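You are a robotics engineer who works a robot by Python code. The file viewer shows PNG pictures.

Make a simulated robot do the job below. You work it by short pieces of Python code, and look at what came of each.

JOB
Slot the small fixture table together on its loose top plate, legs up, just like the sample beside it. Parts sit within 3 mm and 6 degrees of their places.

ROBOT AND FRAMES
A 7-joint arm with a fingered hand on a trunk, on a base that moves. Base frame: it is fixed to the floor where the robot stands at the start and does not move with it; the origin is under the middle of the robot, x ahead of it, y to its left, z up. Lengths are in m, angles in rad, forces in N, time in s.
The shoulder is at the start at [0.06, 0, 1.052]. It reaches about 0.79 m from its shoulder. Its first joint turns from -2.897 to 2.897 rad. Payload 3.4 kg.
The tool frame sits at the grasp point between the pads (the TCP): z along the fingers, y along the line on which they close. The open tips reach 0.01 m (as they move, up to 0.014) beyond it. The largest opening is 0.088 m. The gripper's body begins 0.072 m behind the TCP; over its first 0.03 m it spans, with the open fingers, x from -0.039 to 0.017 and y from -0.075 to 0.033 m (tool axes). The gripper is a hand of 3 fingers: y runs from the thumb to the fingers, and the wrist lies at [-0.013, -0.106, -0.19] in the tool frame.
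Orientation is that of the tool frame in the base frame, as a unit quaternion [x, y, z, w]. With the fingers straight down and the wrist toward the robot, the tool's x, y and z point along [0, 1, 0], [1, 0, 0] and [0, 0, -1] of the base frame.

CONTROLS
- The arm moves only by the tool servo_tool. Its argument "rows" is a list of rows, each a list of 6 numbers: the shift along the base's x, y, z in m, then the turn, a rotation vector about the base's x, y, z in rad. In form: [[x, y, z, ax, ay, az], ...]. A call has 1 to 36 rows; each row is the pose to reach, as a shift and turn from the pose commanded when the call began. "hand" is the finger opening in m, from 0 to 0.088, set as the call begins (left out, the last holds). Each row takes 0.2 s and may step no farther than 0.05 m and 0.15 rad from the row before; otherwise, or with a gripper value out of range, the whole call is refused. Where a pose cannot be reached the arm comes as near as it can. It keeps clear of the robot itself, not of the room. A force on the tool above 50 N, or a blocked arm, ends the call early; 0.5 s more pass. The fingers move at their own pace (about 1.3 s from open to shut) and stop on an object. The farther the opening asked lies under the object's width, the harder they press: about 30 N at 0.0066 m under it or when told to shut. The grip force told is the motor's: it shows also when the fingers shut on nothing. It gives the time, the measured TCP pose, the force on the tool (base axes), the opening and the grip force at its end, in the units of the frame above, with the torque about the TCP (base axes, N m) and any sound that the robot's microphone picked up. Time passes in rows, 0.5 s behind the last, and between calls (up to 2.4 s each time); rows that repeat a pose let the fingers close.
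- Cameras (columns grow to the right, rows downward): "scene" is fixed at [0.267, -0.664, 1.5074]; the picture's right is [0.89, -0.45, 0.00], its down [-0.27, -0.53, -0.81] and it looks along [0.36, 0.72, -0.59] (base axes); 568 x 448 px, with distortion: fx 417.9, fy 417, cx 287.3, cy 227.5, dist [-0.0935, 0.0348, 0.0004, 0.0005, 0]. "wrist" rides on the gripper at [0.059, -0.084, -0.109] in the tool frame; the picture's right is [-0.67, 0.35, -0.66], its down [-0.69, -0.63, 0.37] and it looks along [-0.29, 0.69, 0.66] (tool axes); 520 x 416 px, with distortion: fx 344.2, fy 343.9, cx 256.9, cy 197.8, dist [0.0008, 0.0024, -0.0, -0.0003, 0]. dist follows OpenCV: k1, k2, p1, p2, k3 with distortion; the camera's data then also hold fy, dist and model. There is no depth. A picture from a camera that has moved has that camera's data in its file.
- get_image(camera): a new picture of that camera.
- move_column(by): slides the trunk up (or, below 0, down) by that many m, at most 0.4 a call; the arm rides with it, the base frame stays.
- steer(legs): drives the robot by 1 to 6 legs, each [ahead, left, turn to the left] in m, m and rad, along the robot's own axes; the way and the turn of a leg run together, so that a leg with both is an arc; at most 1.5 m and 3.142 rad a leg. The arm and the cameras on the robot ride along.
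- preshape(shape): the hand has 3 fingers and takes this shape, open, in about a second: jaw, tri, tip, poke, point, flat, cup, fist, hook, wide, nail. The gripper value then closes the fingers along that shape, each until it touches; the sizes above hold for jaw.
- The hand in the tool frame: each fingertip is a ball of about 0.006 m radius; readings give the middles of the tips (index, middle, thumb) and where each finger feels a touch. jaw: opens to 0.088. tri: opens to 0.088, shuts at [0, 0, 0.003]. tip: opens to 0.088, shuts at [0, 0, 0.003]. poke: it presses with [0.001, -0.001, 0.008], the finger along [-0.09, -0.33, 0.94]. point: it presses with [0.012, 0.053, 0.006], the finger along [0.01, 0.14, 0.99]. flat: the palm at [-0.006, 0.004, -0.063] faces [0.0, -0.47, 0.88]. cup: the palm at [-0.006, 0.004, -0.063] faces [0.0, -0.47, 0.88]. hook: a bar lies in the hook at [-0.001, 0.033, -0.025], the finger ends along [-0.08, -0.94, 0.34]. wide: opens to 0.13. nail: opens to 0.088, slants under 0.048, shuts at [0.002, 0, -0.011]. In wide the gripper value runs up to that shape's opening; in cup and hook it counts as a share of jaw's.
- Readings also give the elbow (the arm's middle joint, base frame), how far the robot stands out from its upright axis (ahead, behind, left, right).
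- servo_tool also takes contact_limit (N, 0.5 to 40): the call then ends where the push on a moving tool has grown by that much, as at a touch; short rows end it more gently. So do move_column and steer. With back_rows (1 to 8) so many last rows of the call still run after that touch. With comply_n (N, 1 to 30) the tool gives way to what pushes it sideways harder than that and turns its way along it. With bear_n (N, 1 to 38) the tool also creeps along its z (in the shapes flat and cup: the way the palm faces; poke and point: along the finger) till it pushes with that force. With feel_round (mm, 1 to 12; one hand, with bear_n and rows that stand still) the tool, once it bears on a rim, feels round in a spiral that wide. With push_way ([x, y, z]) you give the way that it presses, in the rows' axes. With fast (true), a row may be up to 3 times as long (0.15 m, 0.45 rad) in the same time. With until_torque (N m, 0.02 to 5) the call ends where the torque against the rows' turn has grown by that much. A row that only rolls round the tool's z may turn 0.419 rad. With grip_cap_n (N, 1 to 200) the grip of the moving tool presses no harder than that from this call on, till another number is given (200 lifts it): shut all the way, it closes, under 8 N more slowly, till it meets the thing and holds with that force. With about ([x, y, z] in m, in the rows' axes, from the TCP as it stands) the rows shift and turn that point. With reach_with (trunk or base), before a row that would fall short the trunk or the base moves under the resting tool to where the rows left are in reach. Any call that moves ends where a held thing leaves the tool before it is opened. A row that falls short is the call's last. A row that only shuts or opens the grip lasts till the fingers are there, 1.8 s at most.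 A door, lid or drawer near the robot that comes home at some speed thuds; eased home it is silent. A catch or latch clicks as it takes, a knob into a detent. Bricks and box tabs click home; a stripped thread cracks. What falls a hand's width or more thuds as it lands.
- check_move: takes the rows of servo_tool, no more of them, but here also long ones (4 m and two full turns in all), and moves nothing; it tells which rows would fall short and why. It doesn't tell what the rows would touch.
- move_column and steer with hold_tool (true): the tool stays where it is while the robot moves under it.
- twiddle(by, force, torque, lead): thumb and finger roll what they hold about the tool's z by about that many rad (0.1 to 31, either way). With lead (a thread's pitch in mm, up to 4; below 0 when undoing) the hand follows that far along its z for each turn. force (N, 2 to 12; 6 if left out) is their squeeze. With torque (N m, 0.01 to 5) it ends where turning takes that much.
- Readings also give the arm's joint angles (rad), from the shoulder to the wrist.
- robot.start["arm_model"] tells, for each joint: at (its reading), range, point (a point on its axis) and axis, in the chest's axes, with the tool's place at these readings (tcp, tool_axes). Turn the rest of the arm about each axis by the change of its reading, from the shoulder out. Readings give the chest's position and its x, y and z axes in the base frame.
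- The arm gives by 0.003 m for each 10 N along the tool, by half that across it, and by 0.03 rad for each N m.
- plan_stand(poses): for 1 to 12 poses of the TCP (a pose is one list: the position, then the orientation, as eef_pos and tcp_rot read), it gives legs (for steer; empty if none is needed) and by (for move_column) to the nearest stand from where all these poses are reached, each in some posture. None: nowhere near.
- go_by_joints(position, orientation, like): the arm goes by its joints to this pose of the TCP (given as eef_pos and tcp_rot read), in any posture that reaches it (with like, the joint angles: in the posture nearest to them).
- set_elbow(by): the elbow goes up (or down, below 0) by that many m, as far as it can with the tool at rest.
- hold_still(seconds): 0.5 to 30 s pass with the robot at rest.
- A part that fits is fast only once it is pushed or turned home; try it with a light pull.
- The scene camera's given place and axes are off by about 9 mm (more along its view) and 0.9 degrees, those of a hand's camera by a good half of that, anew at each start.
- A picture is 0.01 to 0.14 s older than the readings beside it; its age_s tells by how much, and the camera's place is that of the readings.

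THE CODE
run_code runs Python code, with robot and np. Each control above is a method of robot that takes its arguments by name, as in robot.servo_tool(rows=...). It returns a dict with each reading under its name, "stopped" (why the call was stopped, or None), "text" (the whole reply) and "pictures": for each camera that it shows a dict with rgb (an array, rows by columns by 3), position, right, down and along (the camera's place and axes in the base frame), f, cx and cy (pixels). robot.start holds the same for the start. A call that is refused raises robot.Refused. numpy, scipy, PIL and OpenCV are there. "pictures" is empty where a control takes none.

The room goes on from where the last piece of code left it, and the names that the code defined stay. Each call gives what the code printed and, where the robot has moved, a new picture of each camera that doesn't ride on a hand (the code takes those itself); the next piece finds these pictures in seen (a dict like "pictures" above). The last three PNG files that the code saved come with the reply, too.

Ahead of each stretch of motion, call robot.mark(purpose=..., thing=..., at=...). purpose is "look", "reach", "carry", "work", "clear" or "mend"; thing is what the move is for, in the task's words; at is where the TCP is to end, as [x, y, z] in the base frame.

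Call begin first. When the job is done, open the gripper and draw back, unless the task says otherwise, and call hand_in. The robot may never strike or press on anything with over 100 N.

Request:
begin()

```text
The code runs in /workdir/runs/start0.
time: 0.0
eef_pos: [0.4288, 0.3598, 1.1028]
tcp_rot: [0.706, 0.708, 0.001, 0.001]
force: [0.7, 0.0, -0.1]
wrist_torque: [-0.02, 0.01, -0.02]
opening: 0.0876
grasp_force: 0.0
shape: jaw
fingertips: [[0.0055, 0.049, 0.0016], [-0.0096, 0.0501, 0.0033], [-0.0004, -0.0505, 0.001]]
joint angles: [1.395, -0.721, 1.765, 1.307, 0.379, 1.082, 0.564]
elbow: [0.0604, 0.1796, 1.2446]
trunk travel left (down, up): [-0.525, 0.065]
robot x, y, heading: [-0.0024, 0.0005, -0.001]
stands out: [0.492, 0.245, 0.437, 0.238]
chest position: [-0.0005, 0.0012, 1.0519]
chest axes: [[1.0, 0.0, 0.0006], [0.0, 1.0, -0.0013], [-0.0006, 0.0013, 1.0]]
at 0 s; pictures: scene
```

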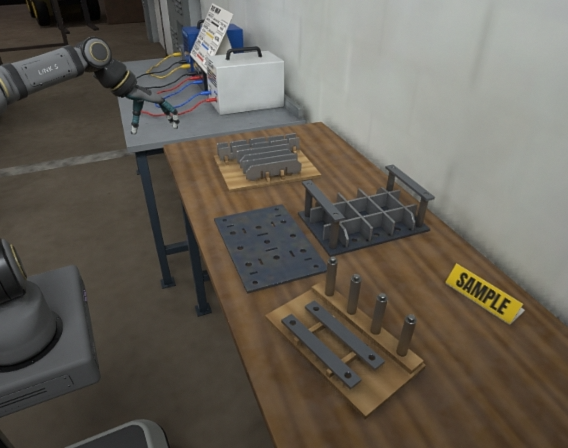

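```python
import cv2, json
from PIL import Image
print(robot.start.keys())
for k,v in robot.start.items():
    if k not in('pictures',): print(k, v)
P=robot.start['pictures']
for c in P:
    print(c,{k:v for k,v in P[c].items() if k!='rgb'})
def save(img,name,crop=None,s=1):
    if crop: img=img[crop[1]:crop[3],crop[0]:crop[2]]
    Image.fromarray(img).resize((int(img.shape[1]*s),int(img.shape[0]*s)),Image.BICUBIC).save(name)
im=P['scene']['rgb']
save(im,'a.png',(200,120,450,300),5)
save(im,'b.png',(250,240,450,430),5)
w=robot.get_image(camera='wrist')
print(w['pictures'].keys())
save(w['pictures']['wrist']['rgb'],'c.png',None,2)
```

```text
dict_keys(['stopped', 'text', 'time', 'eef_pos', 'tcp_rot', 'force', 'wrist_torque', 'opening', 'grasp_force', 'shape', 'fingertips', 'joint angles', 'elbow', 'trunk travel left (down, up)', 'robot x, y, heading', 'stands out', 'chest position', 'chest axes', 'pictures', 'arm_model'])
stopped None
text time: 0.0
eef_pos: [0.4288, 0.3598, 1.1028]
tcp_rot: [0.706, 0.708, 0.001, 0.001]
force: [0.7, 0.0, -0.1]
wrist_torque: [-0.02, 0.01, -0.02]
opening: 0.0876
grasp_force: 0.0
shape: jaw
fingertips: [[0.0055, 0.049, 0.0016], [-0.0096, 0.0501, 0.0033], [-0.0004, -0.0505, 0.001]]
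joint angles: [1.395, -0.721, 1.765, 1.307, 0.379, 1.082, 0.564]
elbow: [0.0604, 0.1796, 1.2446]
trunk travel left (down, up): [-0.525, 0.065]
robot x, y, heading: [-0.0024, 0.0005, -0.001]
stands out: [0.492, 0.245, 0.437, 0.238]
chest position: [-0.0005, 0.0012, 1.0519]
chest axes: [[1.0, 0.0, 0.0006], [0.0, 1.0, -0.0013], [-0.0006, 0.0013, 1.0]]
time 0.0
eef_pos [0.4288, 0.3598, 1.1028]
tcp_rot [0.706, 0.708, 0.001, 0.001]
force [0.7, 0.0, -0.1]
wrist_torque [-0.02, 0.01, -0.02]
opening 0.0876
grasp_force 0.0
shape jaw
fingertips [[0.0055, 0.049, 0.0016], [-0.0096, 0.0501, 0.0033], [-0.0004, -0.0505, 0.001]]
joint angles [1.395, -0.721, 1.765, 1.307, 0.379, 1.082, 0.564]
elbow [0.0604, 0.1796, 1.2446]
trunk travel left (down, up) [-0.525, 0.065]
robot x, y, heading [-0.0024, 0.0005, -0.001]
stands out [0.492, 0.245, 0.437, 0.238]
chest position [-0.0005, 0.0012, 1.0519]
chest axes [[1.0, 0.0, 0.0006], [0.0, 1.0, -0.0013], [-0.0006, 0.0013, 1.0]]
arm_model {'at': [1.39417, -0.72012, 1.76366, 1.30655, 0.37804, 1.08141, 0.56426], 'range': [[-2.86234, 2.86234], [-1.46608, 2.05949], [-2.56563, 2.56563], [0.03491, 2.56563], [-2.86234, 2.86234], [-2.00713, 2.00713], [-3.00197, 3.00197]], 'point': [[0.0605, -0.0011, -0.1532], [0.0606, -0.0013, 0.0003], [0.0516, 0.0493, 0.0591], [0.0627, 0.1782, 0.192], [0.1378, 0.2438, 0.2254], [0.3232, 0.3437, 0.2411], [0.3654, 0.3439, 0.1852]], 'axis': [[-0.0006, 0.0013, -1.0], [0.9844, 0.1757, -0.0003], [-0.1155, 0.6482, 0.7526], [-0.3187, 0.6934, -0.6462], [0.878, 0.4729, 0.0744], [-0.428, 0.8451, -0.3202], [0.6018, 0.0022, -0.7986]], 'slides': [False, False, False, False, False, False, False], 'tcp': [0.4291, 0.3569, 0.0513], 'tool_axes': [[-0.0011, 1.0, 0.0019], [1.0, 0.0011, 0.0], [0.0, 0.0019, -1.0]]}
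scene {'position': array([ 0.267 , -0.664 ,  1.5074]), 'right': array([ 0.892 , -0.4521,  0.    ]), 'down': array([-0.267 , -0.5268, -0.807 ]), 'along': array([ 0.3648,  0.7198, -0.5906]), 'f': 417.9, 'cx': 287.3, 'cy': 227.5, 'fy': 417.0, 'dist': array([-0.0935,  0.0348,  0.0004,  0.0005,  0.    ]), 'model': 'radial', 'age_s': 0.064}
wrist {'position': array([0.3439, 0.4177, 1.212 ]), 'right': array([ 0.3476, -0.6697,  0.6561]), 'down': array([-0.6287, -0.6857, -0.3668]), 'along': array([ 0.6956, -0.2851, -0.6595]), 'f': 344.2, 'cx': 256.9, 'cy': 197.8, 'fy': 343.9, 'dist': array([ 0.0008,  0.0024, -0.    , -0.0003,  0.    ]), 'model': 'radial', 'age_s': 0.045}
dict_keys(['wrist'])
at 0 s; pictures: a.png, b.png, c.png
```

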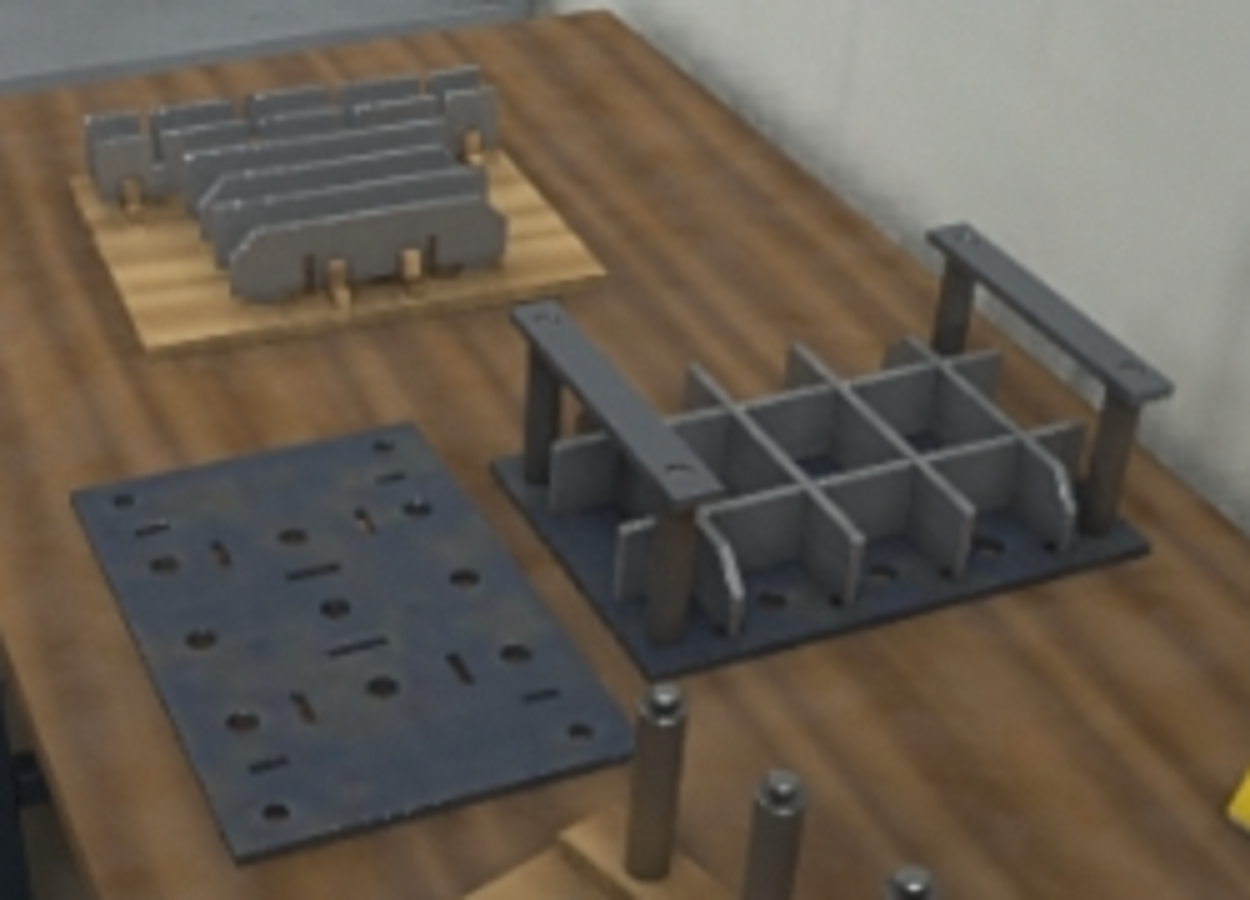

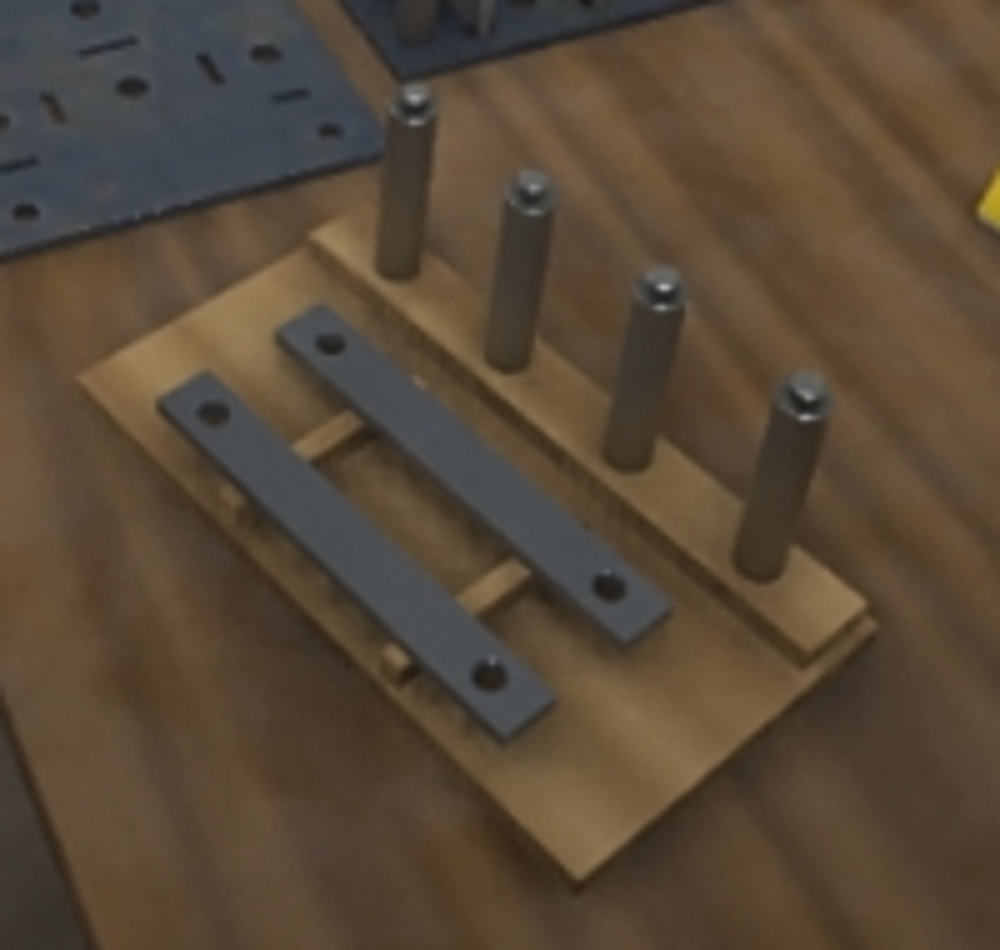

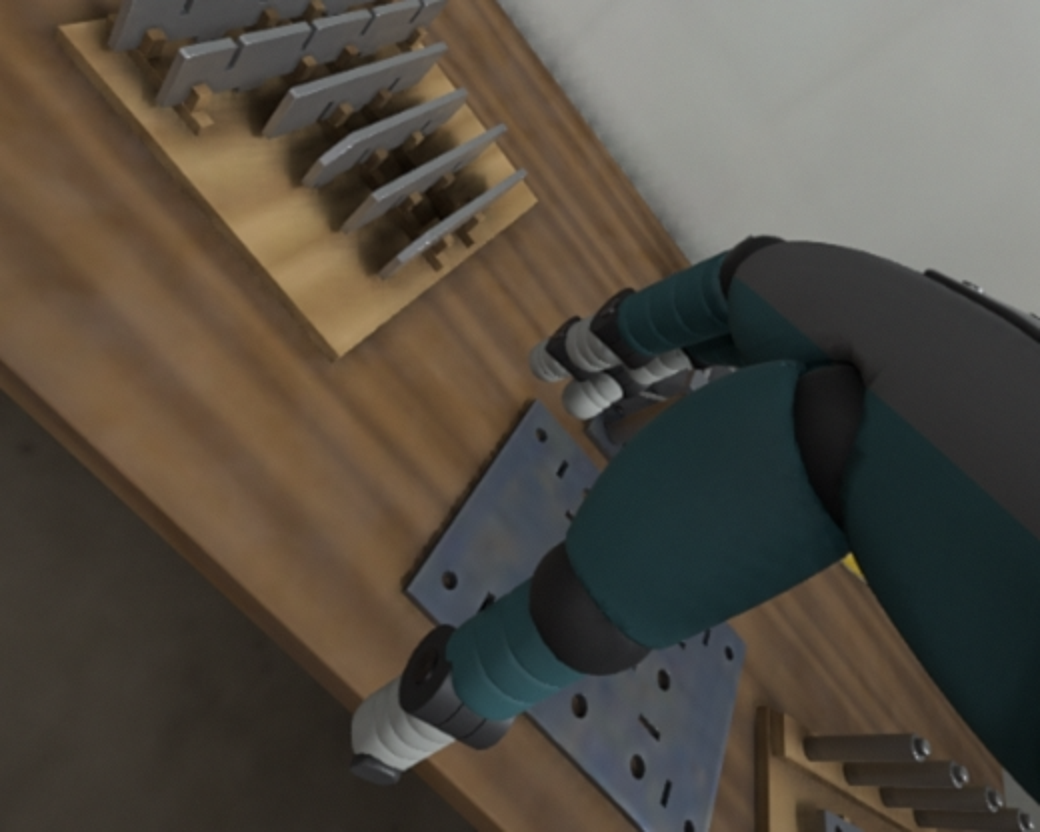

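```python
S0=P['scene']; W0=w['pictures']['wrist']
def K(c): return np.array([[c['f'],0,c['cx']],[0,c.get('fy',c['f']),c['cy']],[0,0,1.]])
def Rm(c):
    R=np.array([c['right'],c['down'],c['along']],float)
    U,_,Vt=np.linalg.svd(R); return U@Vt
def ray(c,uv):
    p=cv2.undistortPoints(np.array(uv,float).reshape(-1,1,2),K(c),np.array(c['dist'],float)).reshape(-1,2)
    d=np.c_[p,np.ones(len(p))]@Rm(c)
    return d/np.linalg.norm(d,axis=1,keepdims=True)
def proj(c,X):
    X=np.array(X,float).reshape(-1,3)
    Y=(X-np.array(c['position']))@Rm(c).T
    return cv2.projectPoints(Y,np.zeros(3),np.zeros(3),K(c),np.array(c['dist'],float))[0].reshape(-1,2)
def onz(c,uv,z):
    d=ray(c,uv); o=np.array(c['position'])
    return o+d*((z-o[2])/d[:,2])[:,None]
def tri(obs):
    A=np.zeros((3,3));b=np.zeros(3)
    for c,uv in obs:
        d=ray(c,uv)[0];M=np.eye(3)-np.outer(d,d);A+=M;b+=M@np.array(c['position'])
    X=np.linalg.solve(A,b)
    return X,[np.round(proj(c,X)[0]-uv,1) for c,uv in obs]
from PIL import ImageDraw
def view(c,name,crop=None,s=4,grid=10,pts=None,lines=None,gain=None):
    img=c['rgb'] if isinstance(c,dict) else c
    if crop is None: crop=(0,0,img.shape[1],img.shape[0])
    x0,y0,x1,y1=crop
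    x0=max(0,int(x0));y0=max(0,int(y0));x1=min(img.shape[1],int(x1));y1=min(img.shape[0],int(y1))
    sub=img[y0:y1,x0:x1]
    if gain: sub=np.clip(255*(sub/255.)**gain,0,255).astype(np.uint8)
    I=Image.fromarray(sub).resize((int((x1-x0)*s),int((y1-y0)*s)),Image.BICUBIC)
    D=ImageDraw.Draw(I)
    T=lambda u,v:((u-x0+.5)*s,(v-y0+.5)*s)
    if grid:
        for u in range((x0//grid+1)*grid,x1,grid):
            x,_=T(u,0);D.line([x,0,x,8],fill=(255,255,0));D.text((x-8,9),str(u),fill=(255,255,0))
        for v in range((y0//grid+1)*grid,y1,grid):
            _,y=T(0,v);D.line([0,y,8,y],fill=(255,255,0));D.text((10,y-5),str(v),fill=(255,255,0))
    if lines is not None:
        for L in lines:
            D.line([T(*p) for p in L],fill=(0,255,0),width=1)
    if pts is not None:
        for p in pts:
            x,y=T(*p);D.ellipse([x-2,y-2,x+2,y+2],outline=(255,0,0))
    I.save(name)
view(S0,'a.png',(205,195,345,300),8,gain=0.7)
view(S0,'b.png',(205,125,330,200),9,gain=0.7)
view(S0,'c.png',(290,155,440,265),8,gain=0.7)
```

```text
at 0 s; pictures: a.png, b.png, c.png
```

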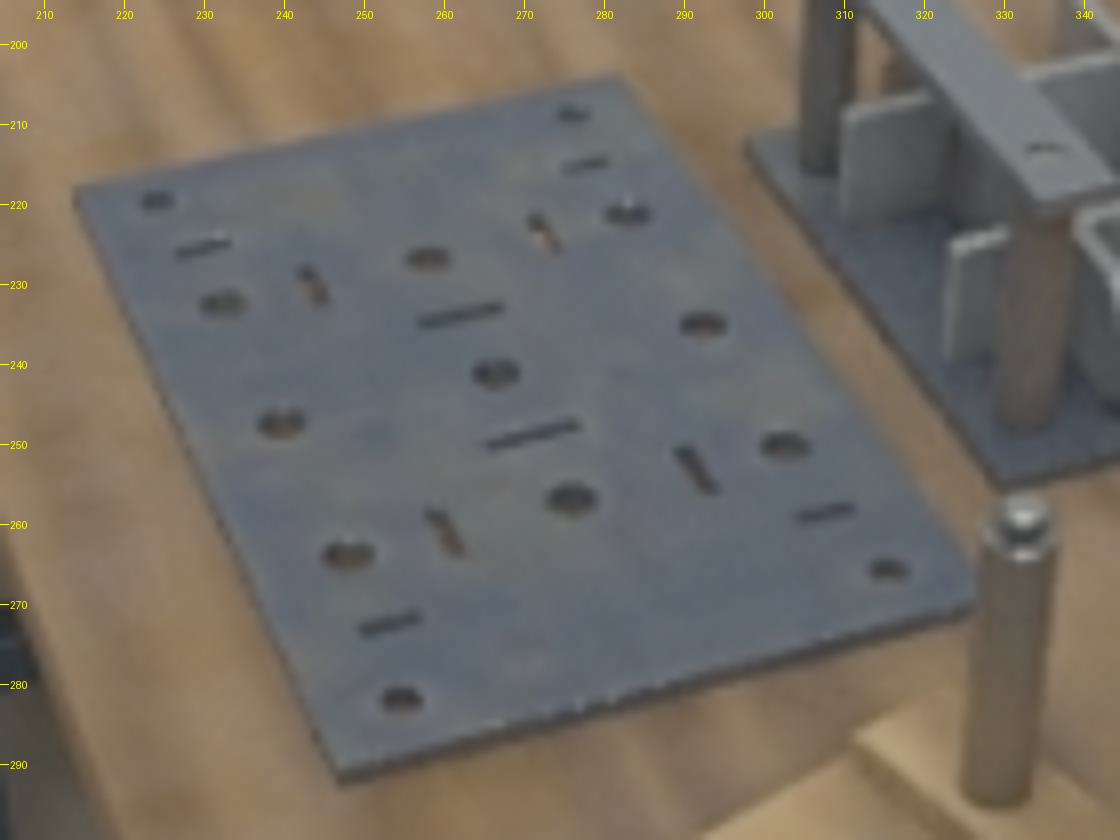

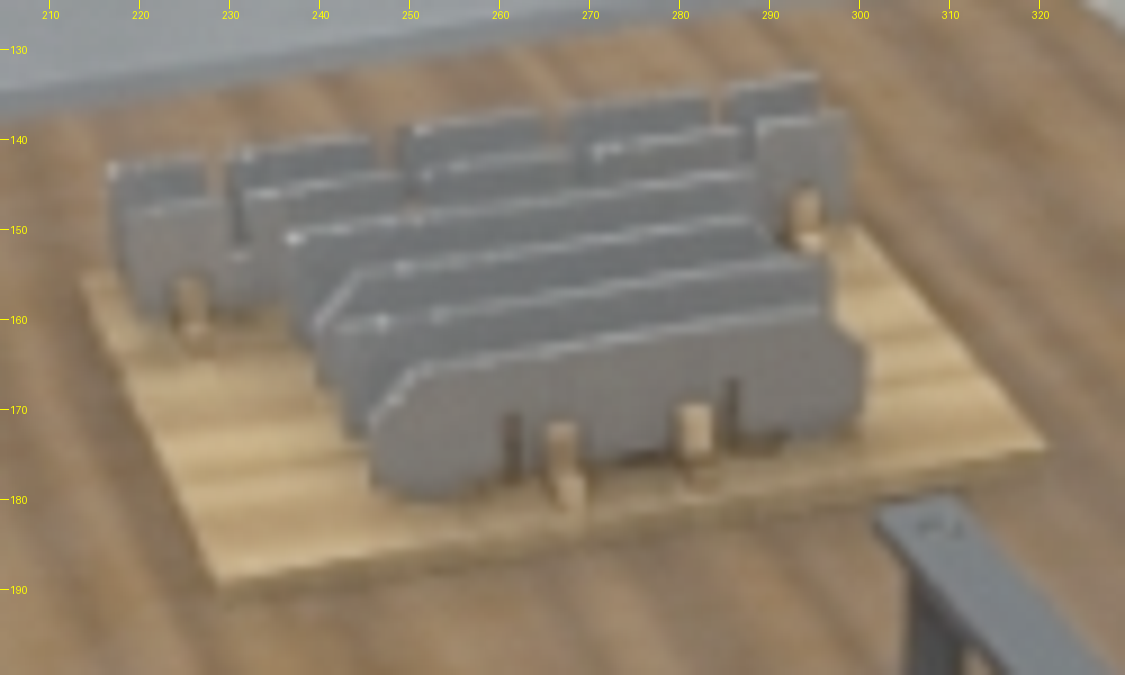

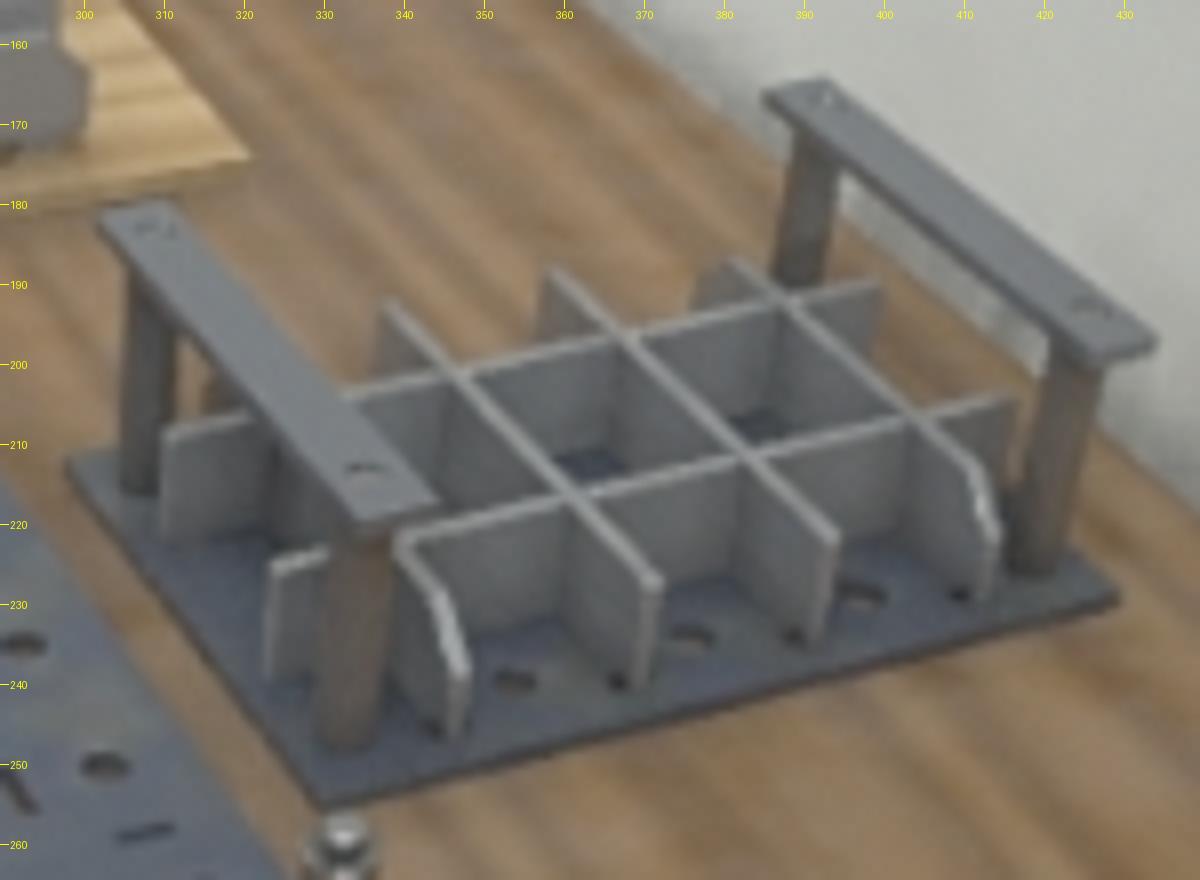

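```python
view(W0,'a.png',(20,0,280,190),5,gain=0.8)
view(W0,'b.png',(190,185,400,416),5,gain=0.8)
view(W0,'c.png',(360,330,520,416),7,gain=0.8)
```

```text
at 0 s; pictures: a.png, b.png, c.png
```

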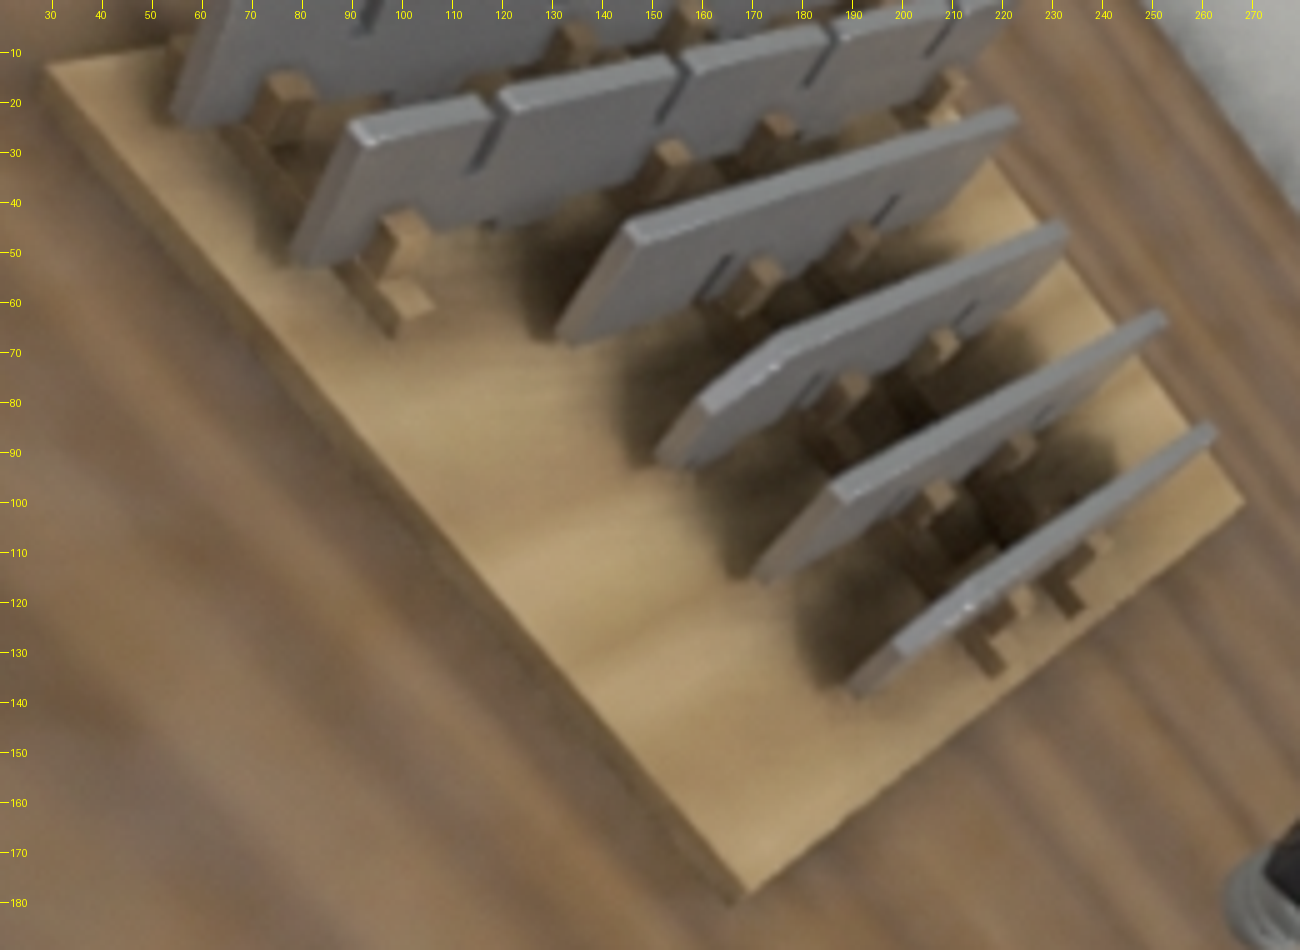

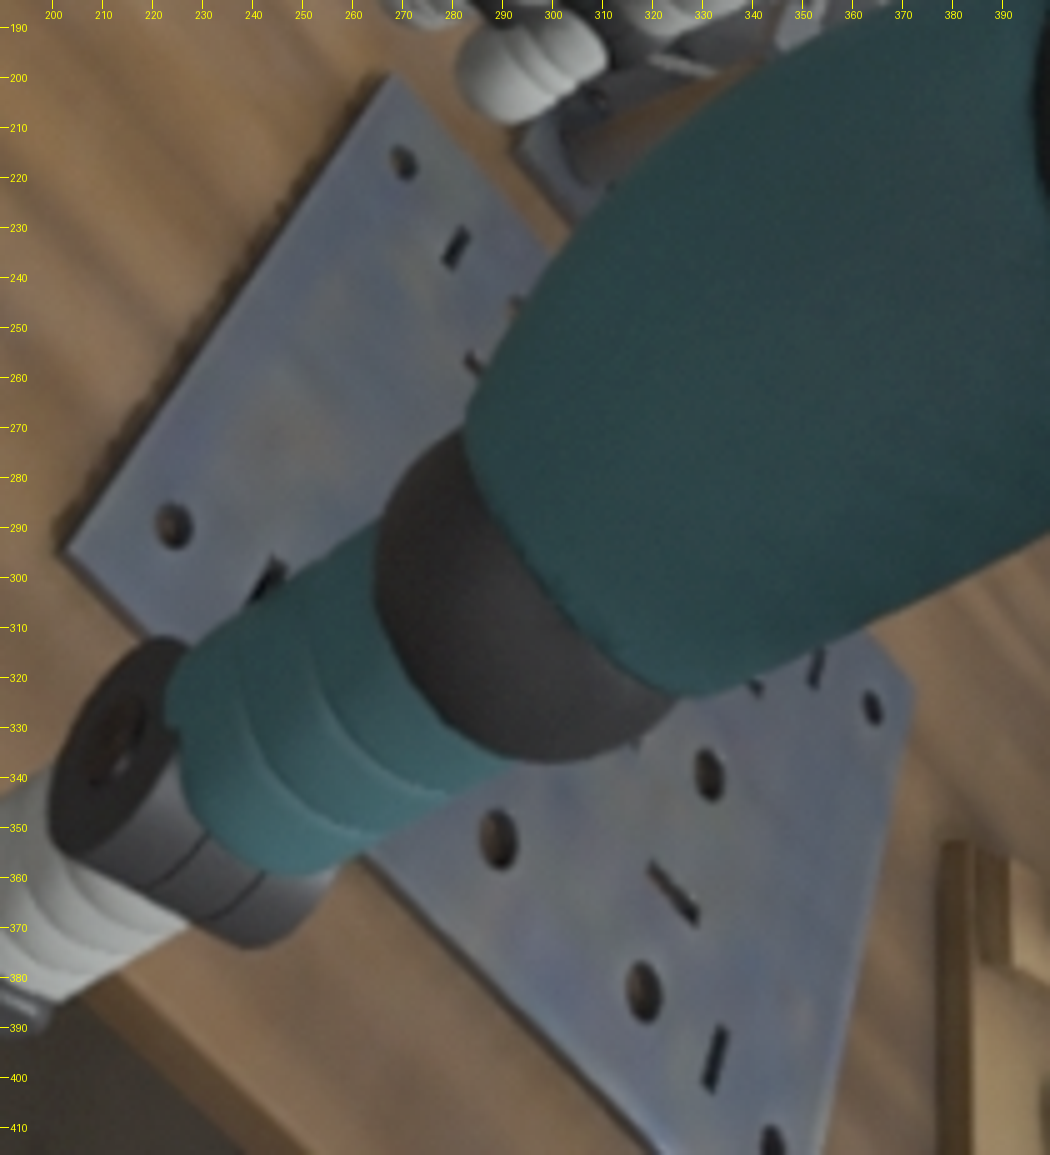

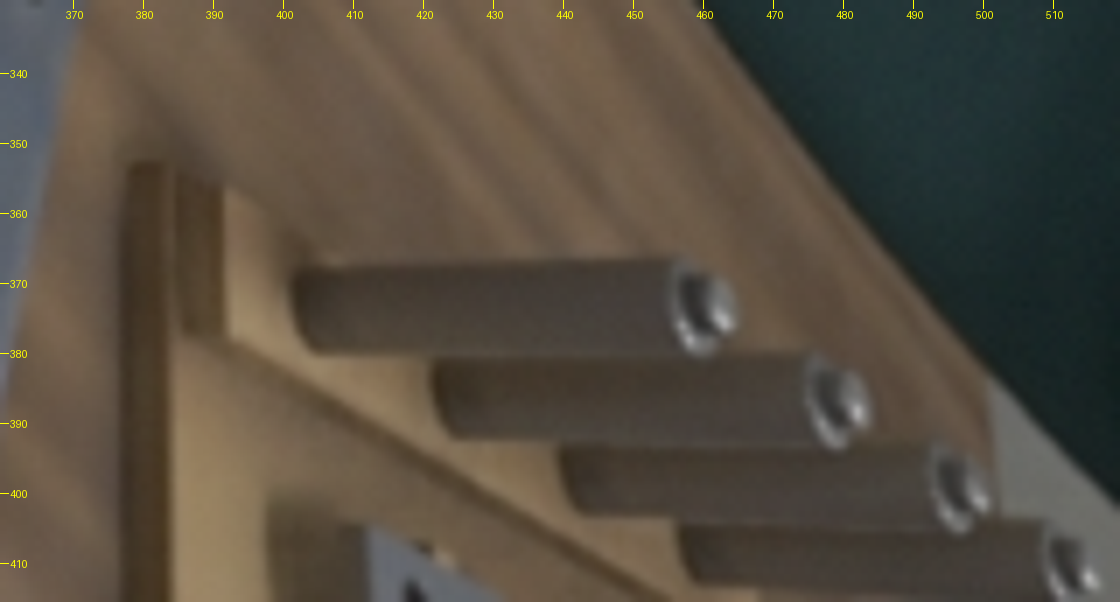

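```python
pairs={'pl_FL':((213.7,218),(203,294.5)),'pl_FR':((282,203.5),(268,198.5)),
'hFL':((224,219.6),(224.3,289.7)),'hFR':((276,208.7),(270.2,217)),'hNR':((315.4,265.7),(364,326)),
'bL2':((239.6,247.4),(289.2,352.5)),'bL3':((248,263.8),(318.3,383)),'bM3':((275.8,256.8),(331.4,339.6)),
'sL3':((260,261),(324.2,363.2)),'sNL':((253.2,272.5),(332.6,396.3)),'sNR':((307.6,258.7),(352.7,318.3)),'sFR':((277.6,215),(280.6,234.2)),
'rackNL':((228.6,189),(169.5,178)),'rackNR':((321,174),(268.5,100)),'rackFL':((213.5,155.5),(29,13)),
'leg1':((332.3,258.5),(462,373.5)),
'r4a':((237,151),(146.5,46)),'r2a':((242,160.5),(188,97.5)),'r2b':((296.5,153),(251.5,63)),'L1a':((218.5,147.8),(91.5,25.5))}
for k,(a,b) in pairs.items():
    X,r=tri([(S0,a),(W0,b)]);print(k,np.round(X,4),r)
```

```text
pl_FL [0.5213 0.2662 0.8575] [array([ 3.2, -2.6]), array([-5.8,  8.4])]
pl_FR [0.719  0.2491 0.8585] [array([ 2., -3.]), array([-3.9,  5.3])]
hFL [0.5436 0.2449 0.8588] [array([ 3.2, -2.8]), array([-5.5,  8.1])]
hFR [0.6921 0.2316 0.859 ] [array([ 2.2, -3.1]), array([-4.1,  5.7])]
hNR [ 0.6724 -0.0271  0.8551] [array([ 2.9, -3.5]), array([-3.4,  5.3])]
bL2 [0.5382 0.1153 0.8564] [array([ 3.6, -3. ]), array([-4.6,  8. ])]
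bL3 [0.5331 0.049  0.8553] [array([ 3.7, -3. ]), array([-4. ,  7.8])]
bM3 [0.6027 0.0432 0.8559] [array([ 3.2, -3.2]), array([-3.8,  6.4])]
sL3 [0.563  0.0464 0.8552] [array([ 3.5, -3.2]), array([-4. ,  7.3])]
sNL [0.5322 0.0155 0.8549] [array([ 3.8, -3.1]), array([-3.8,  7.7])]
sNR [0.6678 0.0035 0.8547] [array([ 2.7, -3.2]), array([-3.3,  5.1])]
sFR [0.6827 0.2018 0.8583] [array([ 2.3, -3.1]), array([-4. ,  5.6])]
rackNL [0.6074 0.3843 0.8652] [array([ 2.3, -2.8]), array([-5.4,  7.1])]
rackNR [0.9033 0.3438 0.8639] [array([ 1.2, -2.9]), array([-3.2,  4.6])]
rackFL [0.635  0.6109 0.8717] [array([ 1.6, -2.6]), array([-5.5,  8. ])]
leg1 [ 0.6451 -0.1306  0.965 ] [array([ 2.6, -3.4]), array([-3.2,  4.8])]
r4a [0.6839 0.509  0.9209] [array([ 1.2, -2.6]), array([-4.3,  6.8])]
r2a [0.6727 0.4362 0.9222] [array([ 1.4, -2.7]), array([-4.4,  6.4])]
r2b [0.8489 0.4127 0.9187] [array([ 0.9, -2.6]), array([-3.1,  4.7])]
L1a [0.636  0.5501 0.9254] [array([ 1.4, -2.6]), array([-4.9,  7.8])]
at 0 s; pictures: none, as the robot has not moved
```

```python
from scipy.spatial.transform import Rotation as Rot
st=robot.start
Rt=Rot.from_quat(st['tcp_rot']).as_matrix(); pt=np.array(st['eef_pos'])
tips=np.array(st['fingertips'])@Rt.T+pt
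view(S0,'a.png',(100,60,200,150),10,pts=proj(S0,tips),gain=0.7)
view(W0,'b.png',(150,140,400,416),4,pts=proj(W0,tips),gain=0.7)
print(proj(S0,tips),proj(W0,tips))
print(w['text'])
def ortho(c,x0,x1,y0,y1,z,res=0.0005):
    # picture: up = +x, left = +y
    xs=np.arange(x1,x0,-res);ys=np.arange(y1,y0,-res)
    X,Y=np.meshgrid(xs,ys,indexing='ij')
    uv=proj(c,np.c_[X.ravel(),Y.ravel(),np.full(X.size,z)]).reshape(X.shape+(2,)).astype(np.float32)
    return cv2.remap(c['rgb'],uv[...,0],uv[...,1],cv2.INTER_CUBIC)
o=ortho(S0,0.0,1.15,-0.55,0.75,0.856,0.001)
Image.fromarray(o).save('c.png')
def Rdown(yaw):
    # tool y (thumb->fingers) points along yaw
    y=np.array([np.cos(yaw),np.sin(yaw),0]);z=np.array([0,0,-1.]);return np.c_[np.cross(y,z),y,z]
def pose(p,yaw): return list(map(float,p))+list(map(float,Rot.from_matrix(Rdown(yaw)).as_quat()))
d=np.radians
ps=[pose([0.77,0.57,0.91],d(83)),pose([0.77,0.57,1.0],d(83)),pose([0.75,0.385,0.91],d(83)),pose([0.57,0.11,0.9],d(-5)),pose([0.65,0.11,0.9],d(-5)),pose([0.6,0.01,0.9],d(85)),pose([0.62,0.21,0.9],d(85))]
r=robot.plan_stand(poses=ps);print(r['text'])
ps2=ps+[pose([0.70,-0.33,0.93],d(-40)),pose([0.55,-0.25,0.88],d(15))]
r=robot.plan_stand(poses=ps2);print(r['text'])
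```

```text
[[179.0994544  122.0444276 ]
 [181.15900187 124.58258139]
 [140.49101014 130.19294432]] [[273.8860277  183.06391688]
 [290.59484497 202.38489039]
 [192.14976339 376.63470661]]
taken
legs: [[0.375, 0.3, 0.0]]
by: -0.1
legs: [[0.45, 0.15, 0.0], [0.0, 0.0, 0.262]]
by: -0.2
at 0 s; pictures: scene, a.png, b.png, c.png
```

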